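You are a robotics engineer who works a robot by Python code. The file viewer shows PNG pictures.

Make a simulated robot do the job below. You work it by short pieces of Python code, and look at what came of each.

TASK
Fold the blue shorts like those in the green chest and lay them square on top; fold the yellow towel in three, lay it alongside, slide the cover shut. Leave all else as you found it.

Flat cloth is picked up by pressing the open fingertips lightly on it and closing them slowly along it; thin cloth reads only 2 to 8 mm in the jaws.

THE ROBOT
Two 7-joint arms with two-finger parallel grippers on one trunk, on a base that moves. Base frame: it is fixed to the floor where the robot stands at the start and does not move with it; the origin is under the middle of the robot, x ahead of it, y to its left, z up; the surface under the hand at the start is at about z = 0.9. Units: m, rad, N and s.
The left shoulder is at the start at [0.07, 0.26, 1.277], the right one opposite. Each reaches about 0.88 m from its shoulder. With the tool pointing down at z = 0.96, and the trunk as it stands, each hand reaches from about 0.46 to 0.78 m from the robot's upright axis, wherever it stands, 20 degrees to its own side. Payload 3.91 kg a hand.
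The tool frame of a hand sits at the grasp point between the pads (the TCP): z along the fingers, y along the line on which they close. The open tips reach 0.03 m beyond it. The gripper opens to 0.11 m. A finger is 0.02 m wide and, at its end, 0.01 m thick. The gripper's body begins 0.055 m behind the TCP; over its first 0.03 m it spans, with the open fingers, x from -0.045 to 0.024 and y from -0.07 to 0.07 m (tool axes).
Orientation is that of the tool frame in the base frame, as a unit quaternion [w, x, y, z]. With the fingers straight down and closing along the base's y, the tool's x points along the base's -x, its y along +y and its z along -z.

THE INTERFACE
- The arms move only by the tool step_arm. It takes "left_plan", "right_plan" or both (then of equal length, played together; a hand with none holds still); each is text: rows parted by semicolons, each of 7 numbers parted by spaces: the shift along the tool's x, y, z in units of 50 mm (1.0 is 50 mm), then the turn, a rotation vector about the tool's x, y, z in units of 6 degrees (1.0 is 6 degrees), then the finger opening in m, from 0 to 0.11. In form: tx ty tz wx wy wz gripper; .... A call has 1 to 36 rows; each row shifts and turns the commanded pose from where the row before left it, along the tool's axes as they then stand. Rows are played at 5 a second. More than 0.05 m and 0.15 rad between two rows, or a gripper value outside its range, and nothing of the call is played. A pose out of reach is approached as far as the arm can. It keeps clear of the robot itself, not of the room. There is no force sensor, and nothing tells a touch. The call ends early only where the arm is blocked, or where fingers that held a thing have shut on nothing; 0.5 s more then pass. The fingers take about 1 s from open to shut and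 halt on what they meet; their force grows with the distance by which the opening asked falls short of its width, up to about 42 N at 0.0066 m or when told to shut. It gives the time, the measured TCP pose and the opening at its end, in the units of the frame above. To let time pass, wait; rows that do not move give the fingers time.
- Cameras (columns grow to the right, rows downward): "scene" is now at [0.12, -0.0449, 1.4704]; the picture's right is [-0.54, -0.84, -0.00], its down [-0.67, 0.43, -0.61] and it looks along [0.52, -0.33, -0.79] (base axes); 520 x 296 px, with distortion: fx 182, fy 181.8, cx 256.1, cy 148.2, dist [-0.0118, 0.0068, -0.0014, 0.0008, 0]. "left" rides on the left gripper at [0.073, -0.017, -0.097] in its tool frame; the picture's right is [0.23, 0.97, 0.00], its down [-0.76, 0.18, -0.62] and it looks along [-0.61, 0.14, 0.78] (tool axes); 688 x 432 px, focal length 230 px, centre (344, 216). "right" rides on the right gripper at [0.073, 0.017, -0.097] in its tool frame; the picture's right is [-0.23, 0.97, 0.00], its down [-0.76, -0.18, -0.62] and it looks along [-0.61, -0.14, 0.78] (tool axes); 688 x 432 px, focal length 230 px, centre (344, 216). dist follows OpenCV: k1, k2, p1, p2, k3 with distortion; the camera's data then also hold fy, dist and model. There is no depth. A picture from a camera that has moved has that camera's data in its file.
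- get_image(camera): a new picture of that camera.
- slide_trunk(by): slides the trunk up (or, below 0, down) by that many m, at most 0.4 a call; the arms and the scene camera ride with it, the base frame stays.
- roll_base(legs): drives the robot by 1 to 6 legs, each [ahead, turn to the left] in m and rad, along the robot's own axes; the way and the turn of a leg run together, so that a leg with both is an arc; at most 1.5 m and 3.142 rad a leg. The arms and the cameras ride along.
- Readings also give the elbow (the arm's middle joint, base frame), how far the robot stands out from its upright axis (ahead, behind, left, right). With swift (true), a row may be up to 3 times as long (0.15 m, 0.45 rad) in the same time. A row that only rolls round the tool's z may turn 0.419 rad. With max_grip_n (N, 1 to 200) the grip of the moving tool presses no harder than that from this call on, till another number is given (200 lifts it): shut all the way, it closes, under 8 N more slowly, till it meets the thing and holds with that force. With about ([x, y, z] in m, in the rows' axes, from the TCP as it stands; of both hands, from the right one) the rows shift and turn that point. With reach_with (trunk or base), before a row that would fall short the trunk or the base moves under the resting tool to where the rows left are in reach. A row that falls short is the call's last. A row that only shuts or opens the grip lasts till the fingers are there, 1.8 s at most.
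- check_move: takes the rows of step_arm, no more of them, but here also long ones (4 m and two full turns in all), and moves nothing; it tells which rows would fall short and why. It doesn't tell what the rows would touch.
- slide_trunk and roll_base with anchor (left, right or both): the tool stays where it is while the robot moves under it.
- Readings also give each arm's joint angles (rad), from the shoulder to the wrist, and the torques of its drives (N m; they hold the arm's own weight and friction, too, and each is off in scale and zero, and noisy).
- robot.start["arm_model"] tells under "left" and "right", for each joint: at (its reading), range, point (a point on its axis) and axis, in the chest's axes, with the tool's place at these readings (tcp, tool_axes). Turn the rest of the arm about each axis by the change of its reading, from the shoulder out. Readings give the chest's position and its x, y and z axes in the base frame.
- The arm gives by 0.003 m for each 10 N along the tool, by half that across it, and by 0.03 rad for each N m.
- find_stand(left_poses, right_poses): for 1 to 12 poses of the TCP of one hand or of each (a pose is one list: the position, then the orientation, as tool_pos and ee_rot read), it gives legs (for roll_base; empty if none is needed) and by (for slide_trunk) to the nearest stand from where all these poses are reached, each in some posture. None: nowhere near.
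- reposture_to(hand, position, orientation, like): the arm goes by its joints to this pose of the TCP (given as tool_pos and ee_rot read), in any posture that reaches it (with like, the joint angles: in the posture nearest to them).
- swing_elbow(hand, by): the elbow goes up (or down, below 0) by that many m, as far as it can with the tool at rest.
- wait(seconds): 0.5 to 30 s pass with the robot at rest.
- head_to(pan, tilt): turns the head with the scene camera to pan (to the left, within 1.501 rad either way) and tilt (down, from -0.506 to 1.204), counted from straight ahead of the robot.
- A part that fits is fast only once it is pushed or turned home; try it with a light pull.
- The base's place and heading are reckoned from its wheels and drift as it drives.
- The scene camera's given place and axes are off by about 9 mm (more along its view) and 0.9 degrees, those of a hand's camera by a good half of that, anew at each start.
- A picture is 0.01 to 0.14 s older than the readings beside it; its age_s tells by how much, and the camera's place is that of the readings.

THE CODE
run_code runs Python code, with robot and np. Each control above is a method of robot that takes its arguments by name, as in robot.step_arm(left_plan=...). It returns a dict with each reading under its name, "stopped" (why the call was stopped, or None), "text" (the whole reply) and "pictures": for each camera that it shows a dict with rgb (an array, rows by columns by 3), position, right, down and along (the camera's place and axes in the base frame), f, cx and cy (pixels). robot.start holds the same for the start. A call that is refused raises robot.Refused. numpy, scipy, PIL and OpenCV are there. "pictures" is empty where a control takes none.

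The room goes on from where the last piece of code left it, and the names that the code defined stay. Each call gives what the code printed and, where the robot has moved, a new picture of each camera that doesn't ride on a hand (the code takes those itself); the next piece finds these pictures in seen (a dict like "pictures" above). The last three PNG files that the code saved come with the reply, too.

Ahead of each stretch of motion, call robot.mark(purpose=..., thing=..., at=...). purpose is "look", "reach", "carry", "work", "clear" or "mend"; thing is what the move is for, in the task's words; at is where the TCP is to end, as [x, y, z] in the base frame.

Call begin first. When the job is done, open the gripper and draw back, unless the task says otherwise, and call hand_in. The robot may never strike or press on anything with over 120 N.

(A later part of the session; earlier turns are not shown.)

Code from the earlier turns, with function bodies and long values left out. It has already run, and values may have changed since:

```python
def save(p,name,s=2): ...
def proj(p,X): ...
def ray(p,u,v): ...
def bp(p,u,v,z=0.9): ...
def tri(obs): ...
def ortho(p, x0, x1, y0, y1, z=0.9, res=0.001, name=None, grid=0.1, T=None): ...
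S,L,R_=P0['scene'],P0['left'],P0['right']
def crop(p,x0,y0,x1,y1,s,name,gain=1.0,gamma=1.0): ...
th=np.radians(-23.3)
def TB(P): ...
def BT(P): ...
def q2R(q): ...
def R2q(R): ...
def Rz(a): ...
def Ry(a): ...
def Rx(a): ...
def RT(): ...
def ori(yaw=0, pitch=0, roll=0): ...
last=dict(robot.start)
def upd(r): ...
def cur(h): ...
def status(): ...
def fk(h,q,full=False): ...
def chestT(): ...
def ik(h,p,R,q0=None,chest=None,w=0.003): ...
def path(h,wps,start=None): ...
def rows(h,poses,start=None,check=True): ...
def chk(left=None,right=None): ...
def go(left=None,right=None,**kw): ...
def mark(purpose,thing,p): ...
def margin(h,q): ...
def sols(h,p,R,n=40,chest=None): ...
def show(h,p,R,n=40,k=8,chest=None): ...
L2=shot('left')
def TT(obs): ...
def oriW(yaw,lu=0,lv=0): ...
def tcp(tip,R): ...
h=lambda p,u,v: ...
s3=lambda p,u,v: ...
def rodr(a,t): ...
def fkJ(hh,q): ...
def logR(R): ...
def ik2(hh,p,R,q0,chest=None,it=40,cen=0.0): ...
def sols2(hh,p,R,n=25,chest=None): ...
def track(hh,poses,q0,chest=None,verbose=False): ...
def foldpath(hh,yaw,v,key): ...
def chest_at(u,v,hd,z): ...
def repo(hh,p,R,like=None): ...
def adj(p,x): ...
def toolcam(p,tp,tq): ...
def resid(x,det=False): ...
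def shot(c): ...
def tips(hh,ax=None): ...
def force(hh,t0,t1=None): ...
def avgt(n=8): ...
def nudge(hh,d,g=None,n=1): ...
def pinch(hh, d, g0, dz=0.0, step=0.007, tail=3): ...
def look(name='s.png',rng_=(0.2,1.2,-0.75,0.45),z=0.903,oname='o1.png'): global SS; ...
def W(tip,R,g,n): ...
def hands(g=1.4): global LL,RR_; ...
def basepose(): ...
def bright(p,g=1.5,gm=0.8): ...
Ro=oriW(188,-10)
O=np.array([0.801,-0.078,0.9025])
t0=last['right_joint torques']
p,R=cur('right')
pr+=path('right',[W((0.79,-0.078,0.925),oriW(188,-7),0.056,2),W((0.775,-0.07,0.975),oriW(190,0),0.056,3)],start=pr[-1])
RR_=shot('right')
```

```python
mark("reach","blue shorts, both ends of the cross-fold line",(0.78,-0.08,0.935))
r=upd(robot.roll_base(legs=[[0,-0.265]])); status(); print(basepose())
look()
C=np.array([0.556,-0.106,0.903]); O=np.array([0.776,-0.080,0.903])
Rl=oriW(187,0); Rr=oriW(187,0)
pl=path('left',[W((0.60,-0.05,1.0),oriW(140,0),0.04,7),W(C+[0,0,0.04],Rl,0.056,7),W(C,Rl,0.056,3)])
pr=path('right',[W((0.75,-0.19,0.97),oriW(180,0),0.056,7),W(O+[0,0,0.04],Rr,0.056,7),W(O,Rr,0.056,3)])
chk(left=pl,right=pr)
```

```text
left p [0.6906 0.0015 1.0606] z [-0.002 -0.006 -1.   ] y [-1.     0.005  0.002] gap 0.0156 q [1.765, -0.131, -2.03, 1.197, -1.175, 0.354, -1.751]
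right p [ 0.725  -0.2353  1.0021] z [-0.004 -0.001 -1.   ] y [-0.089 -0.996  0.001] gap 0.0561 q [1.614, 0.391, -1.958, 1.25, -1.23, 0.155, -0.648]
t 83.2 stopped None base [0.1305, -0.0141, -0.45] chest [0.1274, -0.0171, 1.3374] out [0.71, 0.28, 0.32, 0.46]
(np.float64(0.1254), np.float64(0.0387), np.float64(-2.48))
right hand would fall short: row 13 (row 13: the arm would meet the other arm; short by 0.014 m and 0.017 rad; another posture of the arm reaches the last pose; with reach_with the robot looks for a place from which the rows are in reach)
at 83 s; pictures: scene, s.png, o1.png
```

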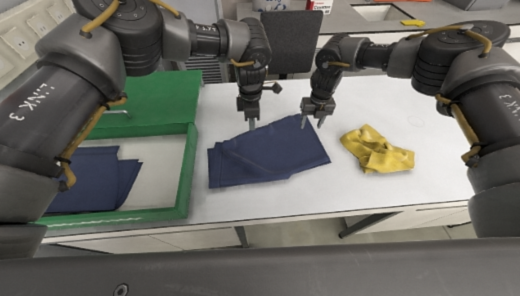

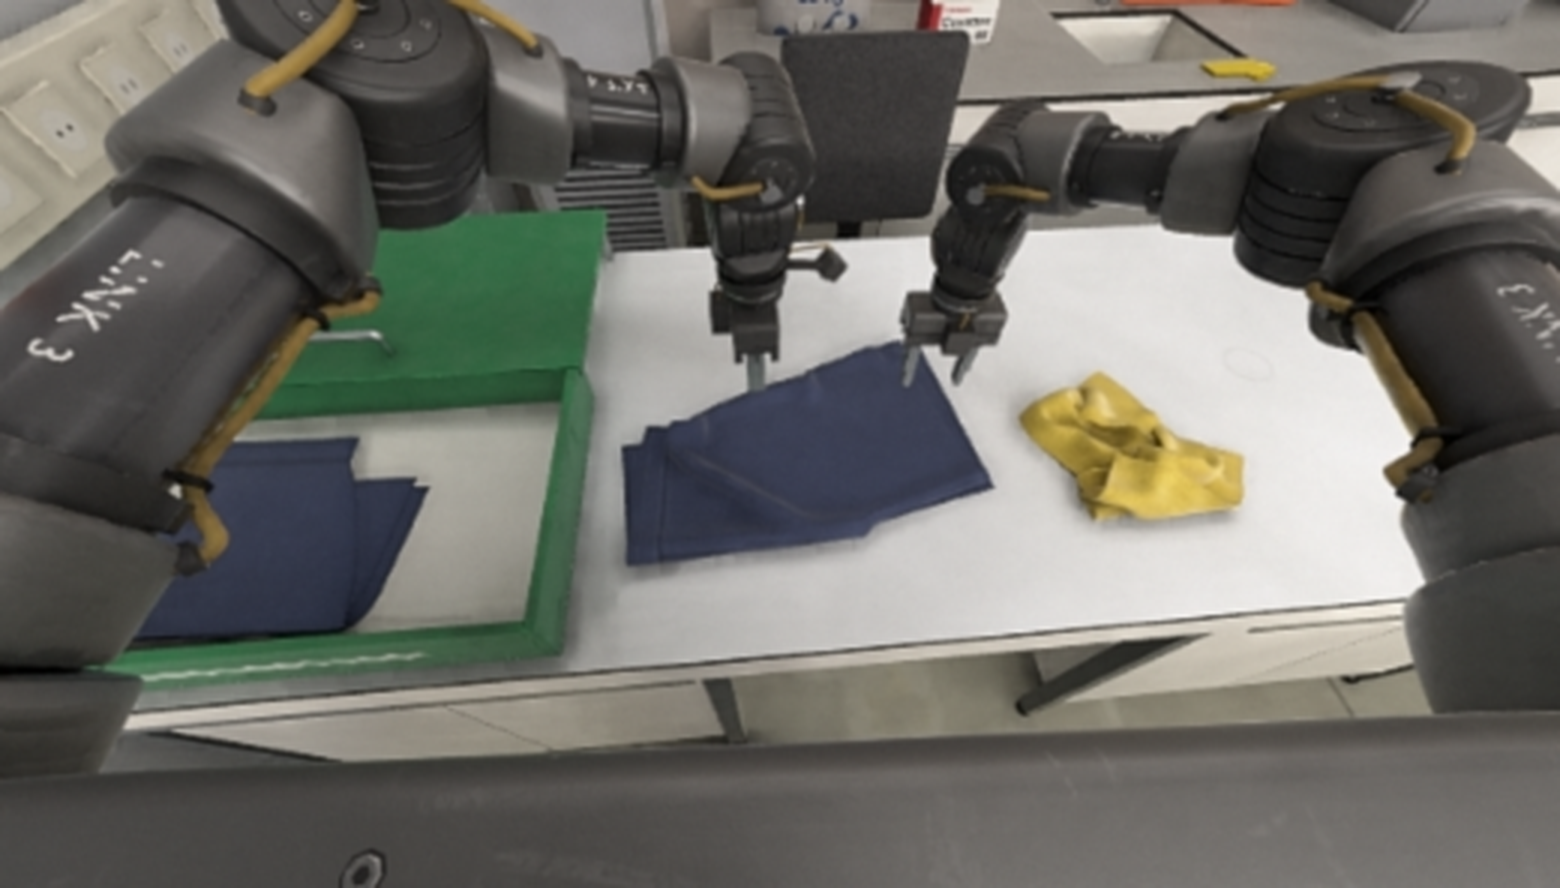

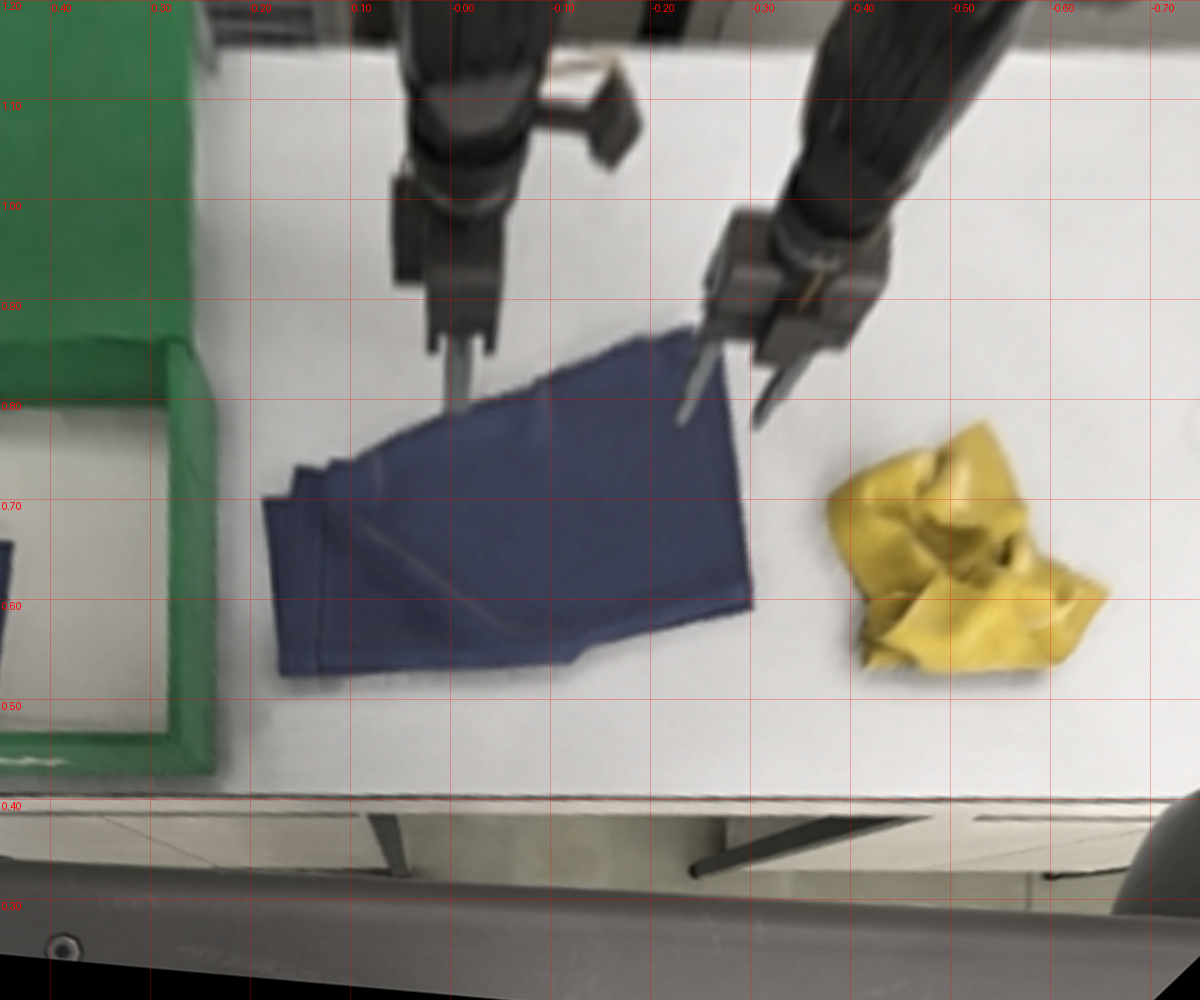

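```python
def skel(hh,q,ch):
    p,R,J,P=fkJ(hh,q); pts=np.array([P[1],P[3],P[4],P[5],p])@ch[1].T+ch[0]
    return np.vstack([np.linspace(pts[i],pts[i+1],8) for i in range(4)])
def armdist(ql,qr,ch):
    a,b=skel('left',ql,ch),skel('right',qr,ch); return np.linalg.norm(a[:,None]-b[None],axis=2).min()
ql0=[1.6,0.1,-2.0,1.6,-1.2,0,0]; qr0=[1.6,0.6,-2.1,1.5,-1.2,0,-0.5]
res=[]
for ub in (0.12,0.16,0.20):
  for vb in (-0.08,-0.12,-0.16,-0.2,-0.25):
    if np.hypot(ub-0.44,vb-0.087)<0.335: continue
    for hd in (10,15,20,25,30,40):
        ch=chest_at(ub,vb,hd,1.337)
        ql,el,_,_=ik2('left',tcp(C,Rl),Rl,ql0,ch,it=40,cen=0.15); qr,er,_,_=ik2('right',tcp(O,Rr),Rr,qr0,ch,it=40,cen=0.15)
        if el<0.001 and er<0.001: res.append((ub,vb,hd,round(margin('left',ql),2),round(margin('right',qr),2),round(qr[3],2),round(armdist(ql,qr,ch),3)))
for x in res: print(x)
print('wall', BT(bp(*s3(S,322,765),0)), BT(bp(*h(L2,1200,622),0)))
```

```text
(0.12, -0.08, 10, np.float64(0.08), np.float64(0.35), np.float64(0.7), np.float64(0.121))
(0.12, -0.12, 10, np.float64(0.18), np.float64(0.18), np.float64(0.48), np.float64(0.092))
(0.12, -0.12, 15, np.float64(0.08), np.float64(0.35), np.float64(0.77), np.float64(0.138))
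(0.12, -0.16, 15, np.float64(0.18), np.float64(0.23), np.float64(0.51), np.float64(0.109))
(0.12, -0.16, 20, np.float64(0.08), np.float64(0.35), np.float64(0.81), np.float64(0.15))
(0.12, -0.2, 20, np.float64(0.18), np.float64(0.28), np.float64(0.53), np.float64(0.122))
(0.12, -0.2, 25, np.float64(0.08), np.float64(0.35), np.float64(0.83), np.float64(0.16))
(0.12, -0.25, 25, np.float64(0.2), np.float64(0.26), np.float64(0.45), np.float64(0.118))
(0.12, -0.25, 30, np.float64(0.09), np.float64(0.35), np.float64(0.76), np.float64(0.161))
(0.16, -0.12, 10, np.float64(0.19), np.float64(0.34), np.float64(0.88), np.float64(0.149))
(0.16, -0.12, 15, np.float64(0.1), np.float64(0.36), np.float64(1.07), np.float64(0.172))
(0.16, -0.12, 20, np.float64(0.04), np.float64(0.37), np.float64(1.23), np.float64(0.183))
(0.16, -0.16, 10, np.float64(0.29), np.float64(0.18), np.float64(0.65), np.float64(0.127))
(0.16, -0.16, 15, np.float64(0.2), np.float64(0.34), np.float64(0.9), np.float64(0.16))
(0.16, -0.16, 20, np.float64(0.11), np.float64(0.36), np.float64(1.09), np.float64(0.18))
(0.16, -0.16, 25, np.float64(0.04), np.float64(0.36), np.float64(1.24), np.float64(0.193))
(0.16, -0.2, 15, np.float64(0.3), np.float64(0.21), np.float64(0.66), np.float64(0.137))
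(0.16, -0.2, 20, np.float64(0.21), np.float64(0.34), np.float64(0.91), np.float64(0.167))
(0.16, -0.2, 25, np.float64(0.12), np.float64(0.35), np.float64(1.09), np.float64(0.186))
(0.16, -0.2, 30, np.float64(0.04), np.float64(0.36), np.float64(1.24), np.float64(0.199))
(0.16, -0.25, 20, np.float64(0.33), np.float64(0.18), np.float64(0.55), np.float64(0.133))
(0.16, -0.25, 25, np.float64(0.24), np.float64(0.34), np.float64(0.83), np.float64(0.168))
(0.16, -0.25, 30, np.float64(0.15), np.float64(0.35), np.float64(1.04), np.float64(0.189))
(0.2, -0.16, 10, np.float64(0.28), np.float64(0.29), np.float64(0.98), np.float64(0.164))
(0.2, -0.16, 15, np.float64(0.2), np.float64(0.34), np.float64(1.15), np.float64(0.183))
(0.2, -0.16, 20, np.float64(0.13), np.float64(0.35), np.float64(1.29), np.float64(0.196))
(0.2, -0.16, 25, np.float64(0.05), np.float64(0.35), np.float64(1.42), np.float64(0.207))
(0.2, -0.2, 10, np.float64(0.33), np.float64(0.14), np.float64(0.75), np.float64(0.146))
(0.2, -0.2, 15, np.float64(0.3), np.float64(0.31), np.float64(0.97), np.float64(0.17))
(0.2, -0.2, 20, np.float64(0.22), np.float64(0.34), np.float64(1.14), np.float64(0.187))
(0.2, -0.2, 25, np.float64(0.15), np.float64(0.35), np.float64(1.29), np.float64(0.2))
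(0.2, -0.2, 30, np.float64(0.07), np.float64(0.35), np.float64(1.42), np.float64(0.21))
(0.2, -0.25, 15, np.float64(0.35), np.float64(0.1), np.float64(0.64), np.float64(0.142))
(0.2, -0.25, 20, np.float64(0.35), np.float64(0.29), np.float64(0.89), np.float64(0.171))
(0.2, -0.25, 25, np.float64(0.27), np.float64(0.33), np.float64(1.08), np.float64(0.188))
(0.2, -0.25, 30, np.float64(0.18), np.float64(0.34), np.float64(1.23), np.float64(0.202))
(0.2, -0.25, 40, np.float64(0.04), np.float64(0.35), np.float64(1.49), np.float64(0.215))
wall [0.48056478 1.01706411 0.        ] [-2.05617775  1.63776722  0.        ]
at 83 s; pictures: none, as the robot has not moved
```

```python
def legs_to(u,v,hd,back=False):
    u0,v0,h0=basepose(); d=np.hypot(u-u0,v-v0); a=np.degrees(np.arctan2(v-v0,u-u0))
    if back: a+=180; d=-d
    w=lambda x:(x+180)%360-180
    return [[0,float(np.radians(w(a-h0)))],[float(d),0],[0,float(np.radians(w(hd-a)))]]
ch=chest_at(0.19,-0.18,20,1.42)
ql,el,_,_=ik2('left',tcp(C,Rl),Rl,ql0,ch,it=40,cen=0.15); qr,er,_,_=ik2('right',tcp(O,Rr),Rr,qr0,ch,it=40,cen=0.15); print(ql.round(2),el,qr.round(2),er,armdist(ql,qr,ch))
lg=legs_to(0.19,-0.18,20); print(lg)
upd(robot.slide_trunk(by=0.08))
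r=upd(robot.roll_base(legs=lg)); status(); print(basepose())
look()
```

```text
[ 1.3  -0.23 -2.08  1.49 -1.1  -0.23 -0.06] 2.7761834796236817e-05 [ 1.33  0.04 -2.05  0.93 -1.03  0.08 -0.36] 1.0902948889670331e-05 0.1758623975825597
[[0, -1.240297612924022], [0.22804133397259366, 0], [0, 1.6326476287723475]]
left p [ 0.3395 -0.4895  1.1404] z [-0.006 -0.001 -1.   ] y [-0.428  0.904  0.002] gap 0.0156 q [1.765, -0.131, -2.028, 1.197, -1.176, 0.354, -1.751]
right p [ 0.1411 -0.6237  1.0819] z [-0.003  0.003 -1.   ] y [-0.936 -0.351  0.002] gap 0.0561 q [1.614, 0.391, -1.96, 1.248, -1.23, 0.157, -0.648]
t 92.2 stopped stopped in leg 1: the robot was blocked (the scanner: something stands in the base's way); the commanded pose is now the measured one base [0.125, -0.0134, -1.57] chest [0.128, -0.0164, 1.4166] out [0.71, 0.28, 0.32, 0.46]
(np.float64(0.1201), np.float64(0.0371), np.float64(-66.65))
at 92 s; pictures: scene, s.png, o1.png
```

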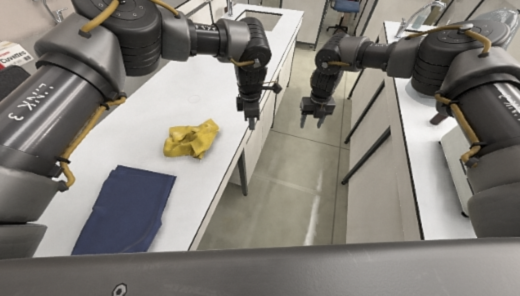

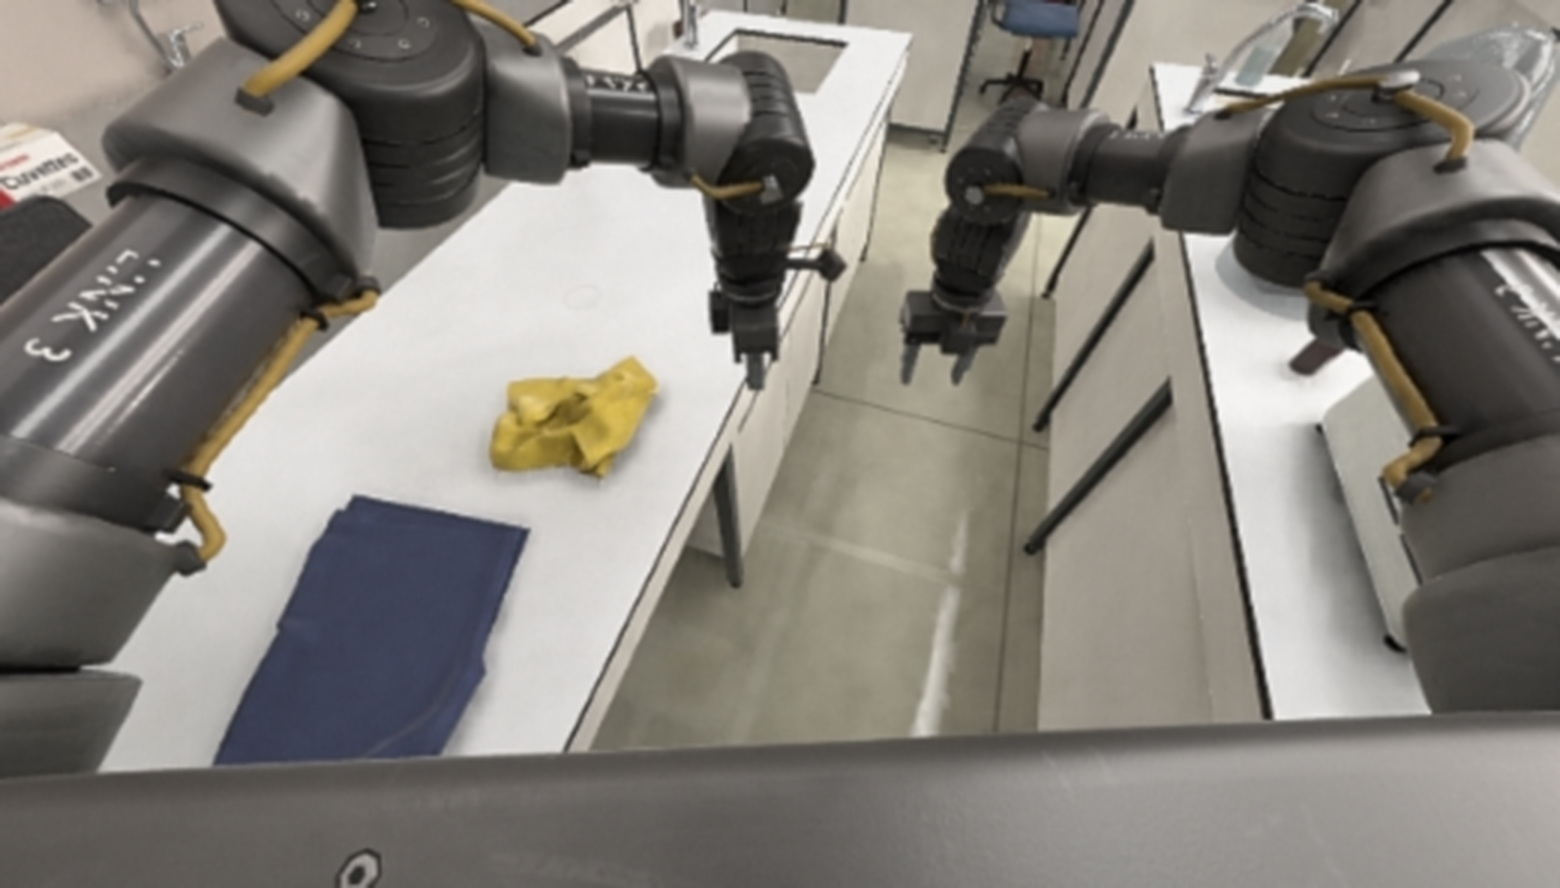

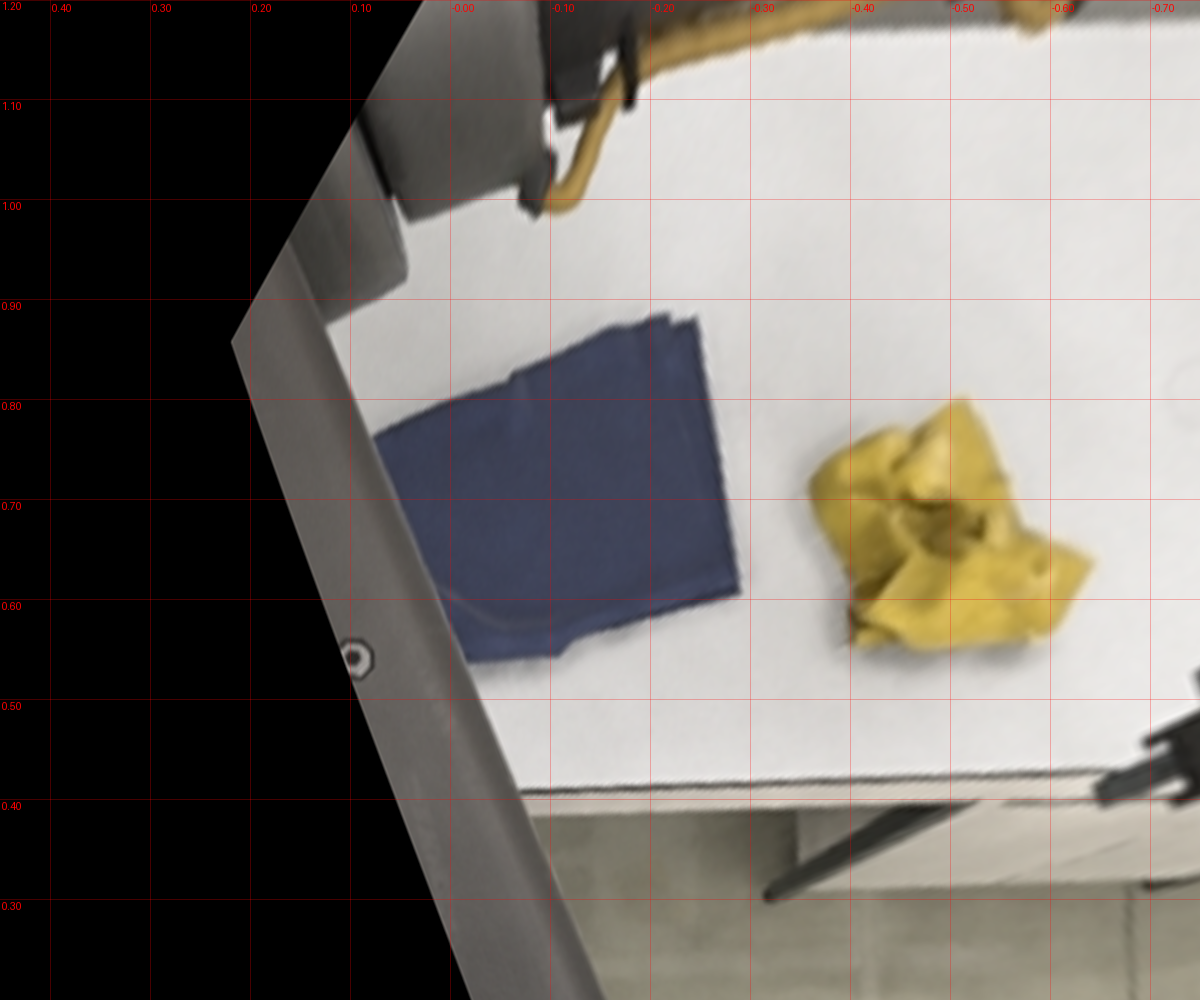

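```python
LL=shot('left');RR_=shot('right'); save(LL,'l.png',2); save(RR_,'r.png',2)
_=ortho(bright(RR_,1.5),-0.45,0.7,-0.5,0.6,z=0.15,res=0.0012,name='o1.png',T=TB,grid=0.1)
```

```text
at 92 s; pictures: l.png, r.png, o1.png
```

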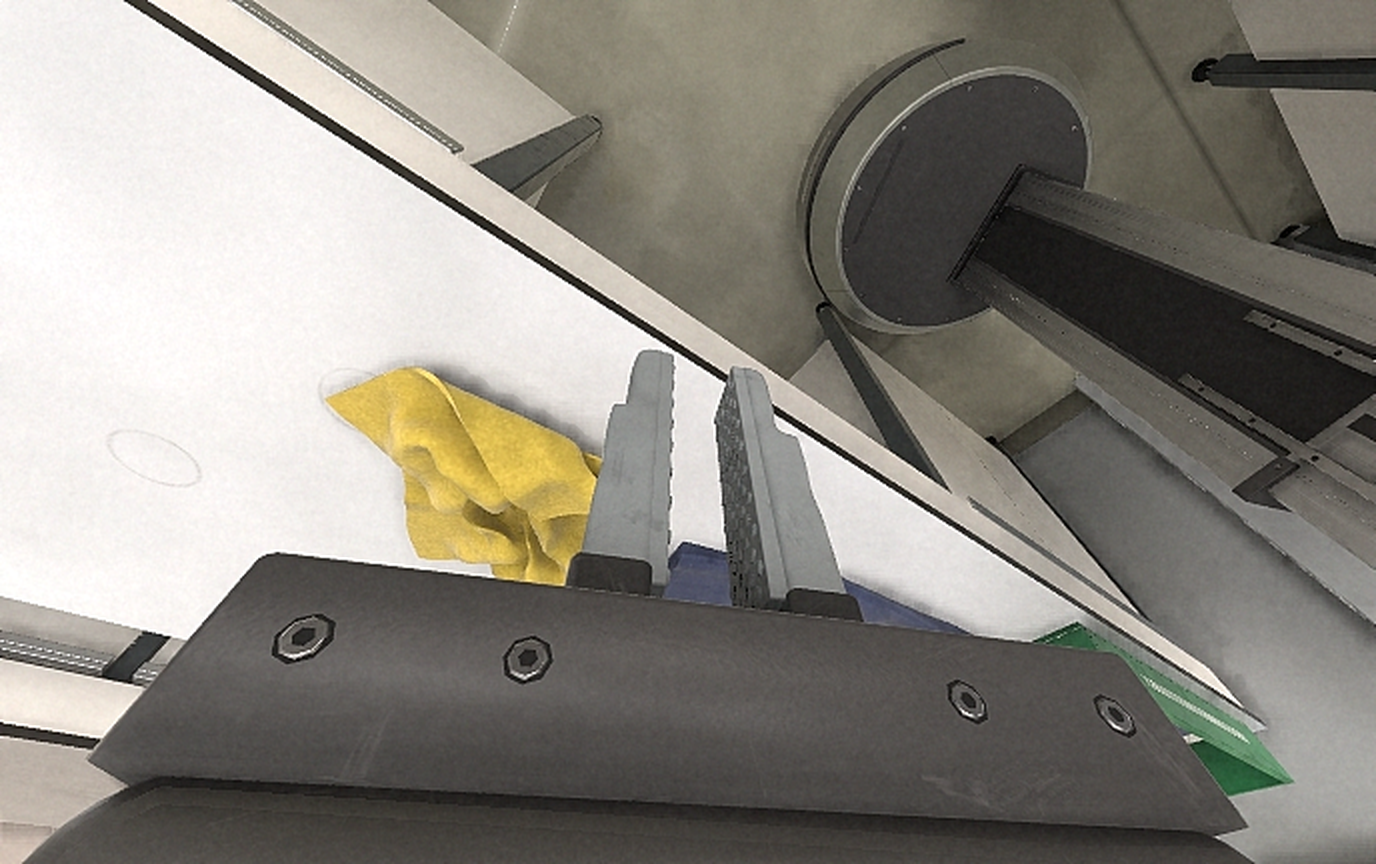

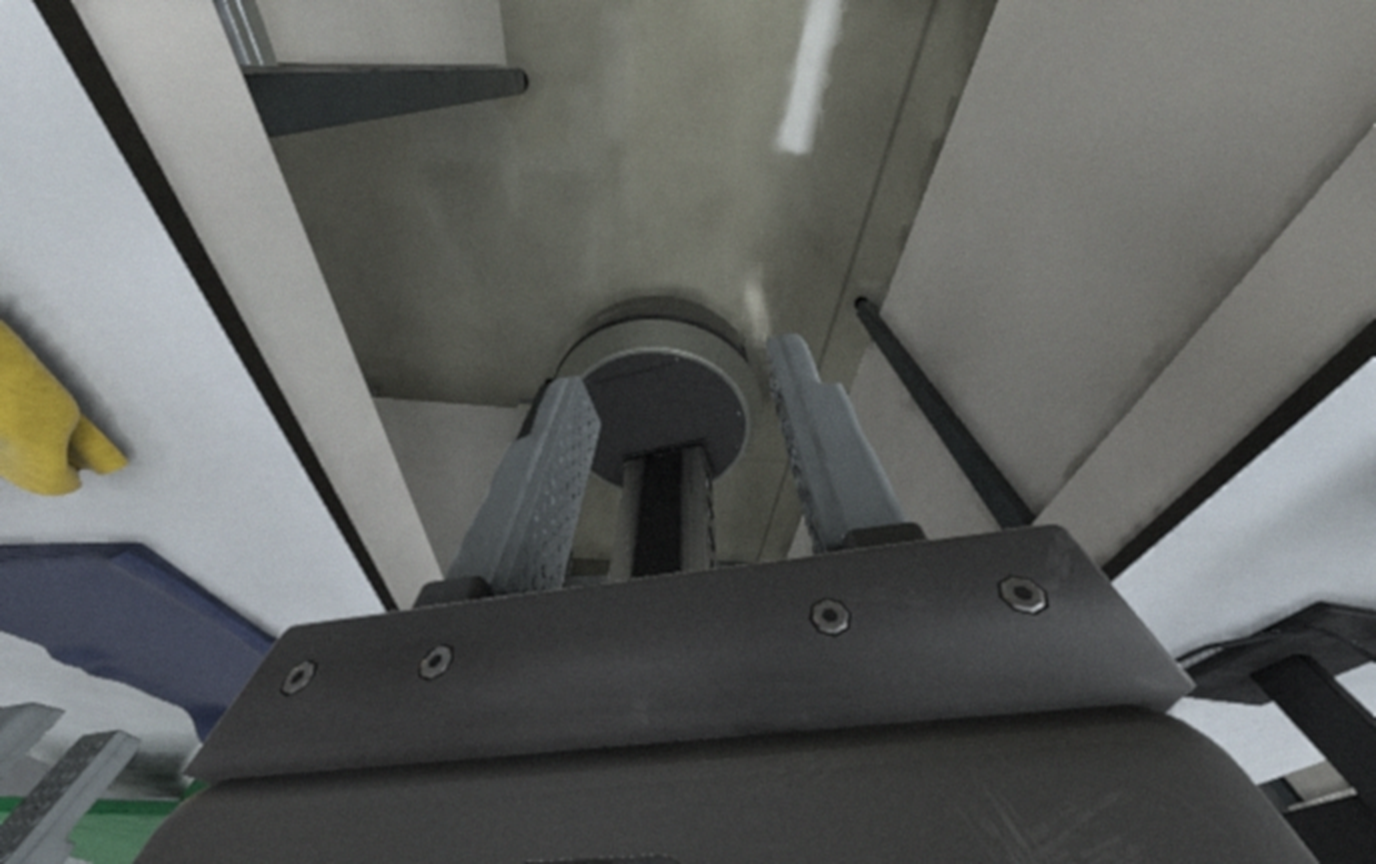

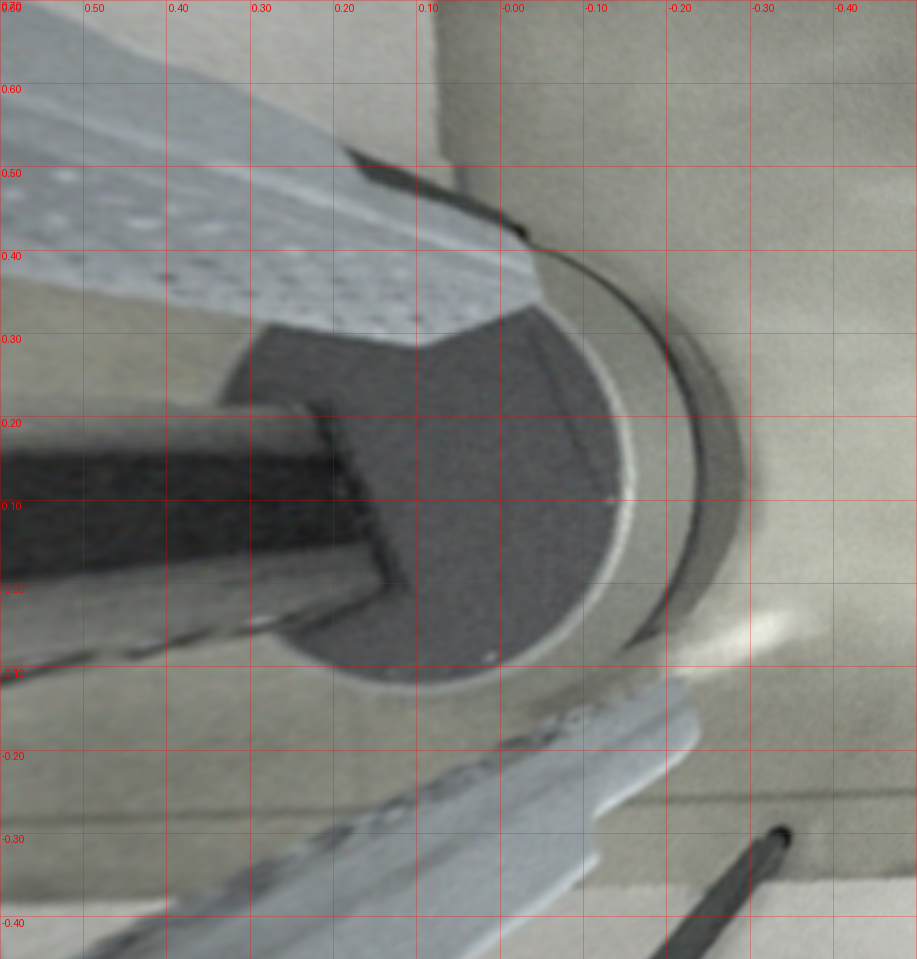

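```python
toff=np.zeros(2)
def TB(P):
    P=np.asarray(P,float); c,s=np.cos(th),np.sin(th)
    return np.stack([c*P[...,0]-s*P[...,1]+toff[0], s*P[...,0]+c*P[...,1]+toff[1], P[...,2]],-1)
def BT(P):
    P=np.asarray(P,float); c,s=np.cos(-th),np.sin(-th); x=P[...,0]-toff[0]; y=P[...,1]-toff[1]
    return np.stack([c*x-s*y, s*x+c*y, P[...,2]],-1)
def rereg(seen_uv,true_uv):
    global th,toff
    B=TB(np.c_[np.array(seen_uv),np.zeros(len(seen_uv))])[:,:2]; A=np.array(true_uv,float)
    a,b=A-A.mean(0),B-B.mean(0); t=np.arctan2((a[:,0]*b[:,1]-a[:,1]*b[:,0]).sum(),(a*b).sum())
    Rm=np.array([[np.cos(t),-np.sin(t)],[np.sin(t),np.cos(t)]]); print('dth',np.degrees(t-th)); th=t; toff=B.mean(0)-Rm@A.mean(0)
    print('resid',(A@Rm.T+toff-B).round(4).tolist(),basepose())
rereg([(0.803,-0.513),(0.638,-0.645),(0.884,-0.247),(0.605,-0.290),(0.408,-0.1),(0.427,-0.6)],[(0.777,-0.536),(0.607,-0.659),(0.863,-0.273),(0.591,-0.301),(0.402,-0.104),(0.401,-0.604)])
def simlegs(lg):
    u,v,hd=basepose(); a=np.radians(hd); out=[]
    for d,t in lg:
        dm=9
        for i in range(20):
            a+=t/40; u+=d/20*np.cos(a); v+=d/20*np.sin(a); a+=t/40; dm=min(dm,np.hypot(u-0.44,v-0.087))
        print('  ->',round(u,3),round(v,3),round(np.degrees(a),1),'min leg dist %.3f'%dm)
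lg=[[-0.08,0],[0,-0.33],[0.16,0],[0.17,0.85],[0,1.0]]
simlegs(lg)
```

```text
dth 2.4767003815886253
resid [[-0.0009, -0.0016], [0.0002, -0.0002], [-0.0066, 0.0013], [0.0024, 0.001], [0.0016, -0.0001], [0.0032, -0.0004]] (np.float64(0.1188), np.float64(0.045), np.float64(-69.13))
  -> 0.09 0.12 -69.1 min leg dist 0.325
  -> 0.09 0.12 -88.0 min leg dist 0.351
  -> 0.096 -0.04 -88.0 min leg dist 0.348
  -> 0.169 -0.188 -39.3 min leg dist 0.370
  -> 0.169 -0.188 18.0 min leg dist 0.386
at 92 s; pictures: none, as the robot has not moved
```

```python
lg=[[-0.07,0],[0,-0.30],[0.14,0],[0.18,0.85],[0,1.0]]
simlegs(lg)
mark("reach","blue shorts, both ends of the cross-fold line",(0.78,-0.08,0.935))
r=upd(robot.roll_base(legs=lg)); status(); print(basepose())
look()
```

```text
-> 0.094 0.11 -69.1 min leg dist 0.325
  -> 0.094 0.11 -86.3 min leg dist 0.347
  -> 0.103 -0.029 -86.3 min leg dist 0.344
  -> 0.185 -0.183 -37.6 min leg dist 0.359
  -> 0.185 -0.183 19.7 min leg dist 0.372
left p [ 0.7338 -0.0285  1.1402] z [ 0.001 -0.007 -1.   ] y [-0.946 -0.324  0.001] gap 0.0156 q [1.765, -0.133, -2.028, 1.194, -1.176, 0.356, -1.752]
right p [ 0.8441 -0.2406  1.0814] z [-0.004 -0.001 -1.   ] y [ 0.245 -0.97   0.   ] gap 0.0561 q [1.614, 0.391, -1.958, 1.248, -1.232, 0.155, -0.649]
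t 100.2 stopped None base [0.1081, -0.2493, -0.074] chest [0.1081, -0.2509, 1.4166] out [0.71, 0.28, 0.32, 0.46]
(np.float64(0.1868), np.float64(-0.1815), np.float64(16.58))
at 100 s; pictures: scene, s.png, o1.png
```

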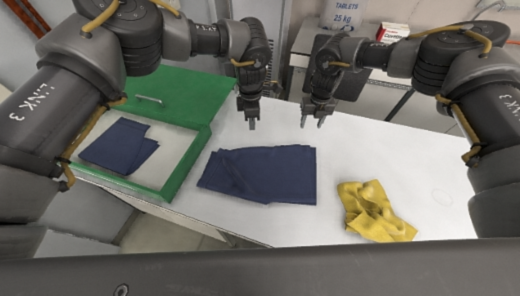

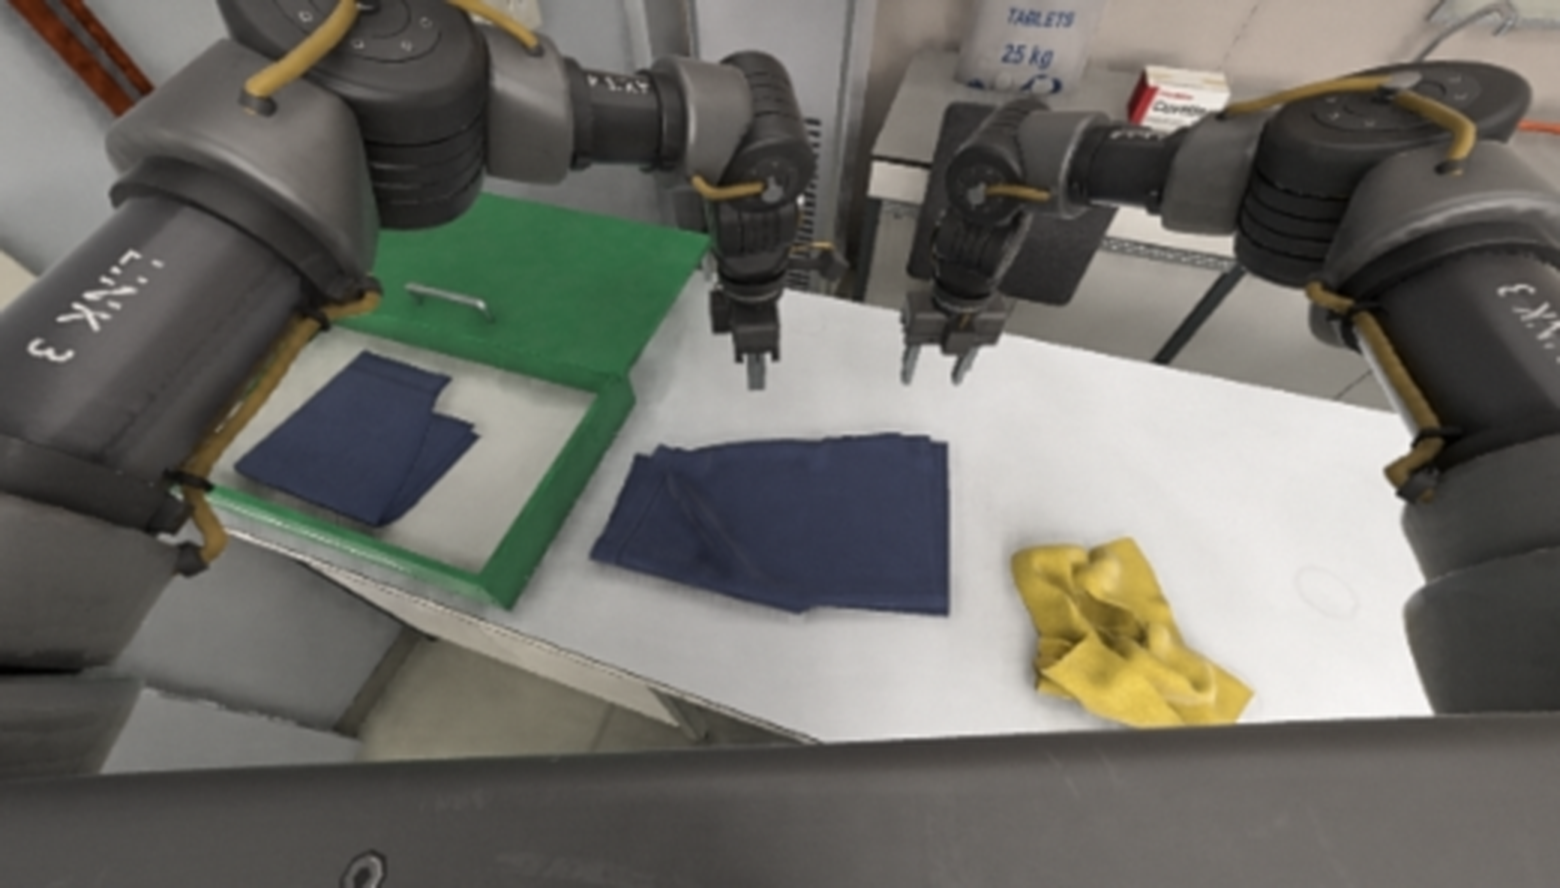

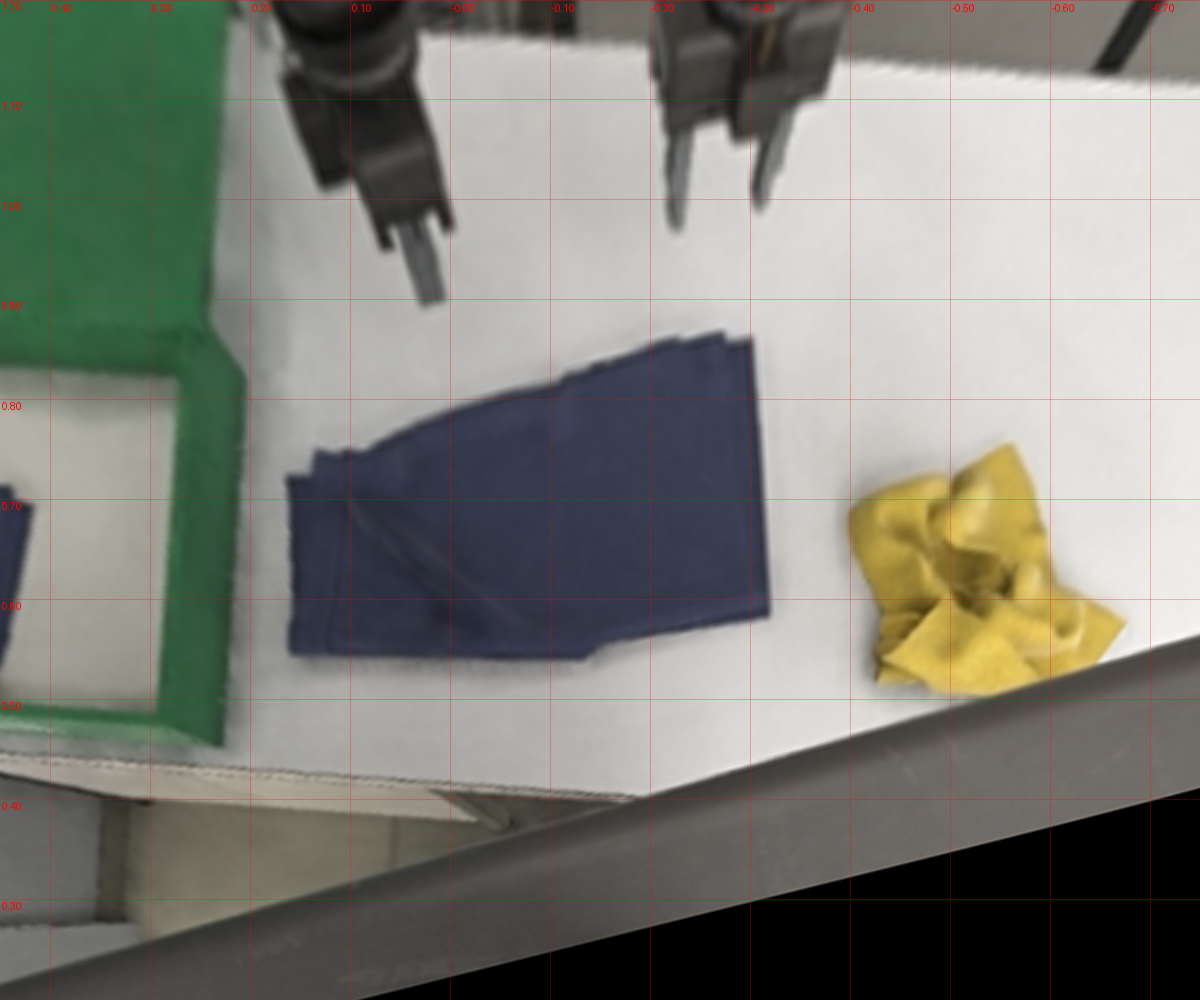

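```python
rereg([(0.757,-0.563),(0.577,-0.677),(0.861,-0.302),(0.584,-0.320),(0.545,0.161),(0.723,0.163),(0.453,0.227)],[(0.777,-0.536),(0.607,-0.659),(0.863,-0.273),(0.591,-0.301),(0.523,0.171),(0.701,0.187),(0.4236,0.2355)])
status()
C=np.array([0.553,-0.106,0.903]); O=np.array([0.778,-0.080,0.903])
pl=path('left',[W((0.60,-0.05,1.03),oriW(160,0),0.04,6),W(C+[0,0,0.045],Rl,0.056,6)])
pr=path('right',[W((0.81,-0.16,1.0),oriW(196,0),0.056,6),W(O+[0,0,0.045],Rr,0.056,6)])
chk(left=pl+path('left',[W(C,Rl,0.056,3)],start=pl[-1]),right=pr+path('right',[W(O,Rr,0.056,3)],start=pr[-1]))
```

```text
dth -3.473671922682147
resid [[-0.0004, 0.0002], [0.0028, 0.0006], [-0.0038, -0.0024], [0.002, 0.0023], [-0.0003, -0.0029], [0.0015, -0.0002], [-0.0018, 0.0023]] (np.float64(0.1853), np.float64(-0.1898), np.float64(20.06))
left p [ 0.7219 -0.0039  1.1402] z [ 0.002 -0.007 -1.   ] y [-0.925 -0.38   0.001] gap 0.0156 q [1.765, -0.133, -2.028, 1.194, -1.176, 0.356, -1.752]
right p [ 0.8449 -0.209   1.0814] z [-0.004 -0.001 -1.   ] y [ 0.303 -0.953  0.   ] gap 0.0561 q [1.614, 0.391, -1.958, 1.248, -1.232, 0.155, -0.649]
t 100.2 stopped None base [0.1081, -0.2493, -0.074] chest [0.1081, -0.2509, 1.4166] out [0.71, 0.28, 0.32, 0.46]
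every row is in reach
at 100 s; pictures: scene
```

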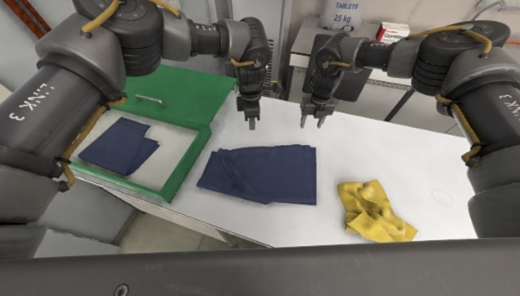

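```python
r=go(left=pl,right=pr); LL=shot('left');RR_=shot('right')
_=ortho(bright(RR_,1.8),0.66,0.88,-0.24,0.08,z=0.906,res=0.0003,name='r.png',T=TB,grid=0.02)
_=ortho(bright(LL,1.5),0.48,0.68,-0.22,0.20,z=0.91,res=0.0003,name='l.png',T=TB,grid=0.02)
```

```text
left at [ 0.5519 -0.1058  0.9779] err [-0.0011  0.0002 -0.0001] rot err 0.3 gap 0.0567 q [1.344, -0.18, -1.96, 1.6, -1.232, -0.23, -0.021]
right at [ 0.7778 -0.0795  0.9783] err [-0.0002  0.0005  0.0003] rot err 0.2 gap 0.0561 q [1.381, 0.054, -1.936, 0.969, -1.159, 0.047, -0.382]
t 103.2 stopped None chest z 1.4202
at 103 s; pictures: scene, r.png, l.png
```

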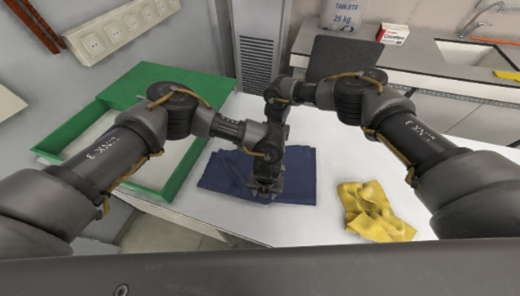

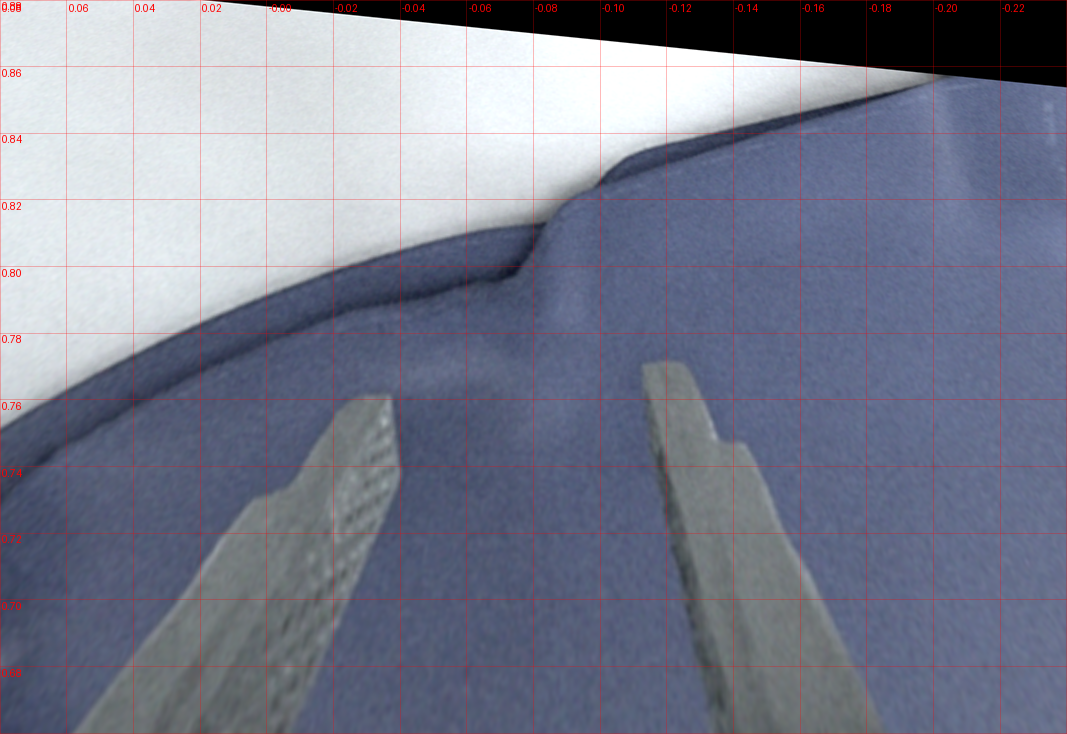

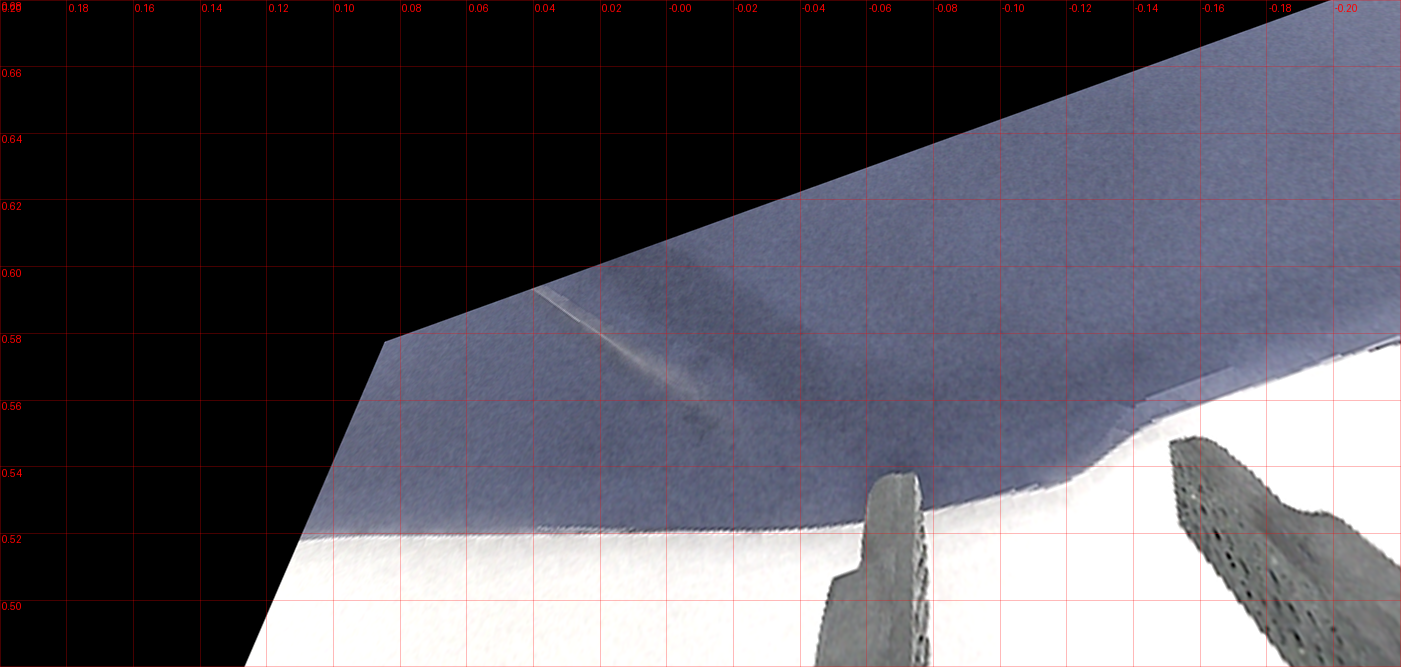

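```python
C=np.array([0.565,-0.104,0.9025]); O=np.array([0.778,-0.079,0.9022])
t0={hh:last[hh+'_joint torques'] for hh in('left','right')}
r=go(left=path('left',[W(C+[0,0,0.012],Rl,0.056,2),W(C,Rl,0.056,3)]),right=path('right',[W(O+[0,0,0.012],Rr,0.056,2),W(O,Rr,0.056,3)]))
print([force(hh,t0[hh]) for hh in t0])
LL=shot('left');RR_=shot('right'); crop(LL,170,40,530,290,3,'l.png',1.4,0.8); crop(RR_,160,40,520,290,3,'r.png',1.8,0.8)
```

```text
left at [ 0.5658 -0.1035  0.935 ] err [0.0008 0.0005 0.0025] rot err 0.4 gap 0.054 q [1.271, -0.194, -2.018, 1.443, -1.152, -0.25, -0.147]
right at [ 0.778  -0.0782  0.9347] err [-0.      0.0008  0.0025] rot err 0.3 gap 0.0561 q [1.299, 0.002, -1.981, 0.81, -1.086, 0.073, -0.456]
t 104.8 stopped None chest z 1.4203
[array([-2. ,  3.6,  9.9]), array([-0.8, -1.9, 10.6])]
at 105 s; pictures: scene, l.png, r.png
```

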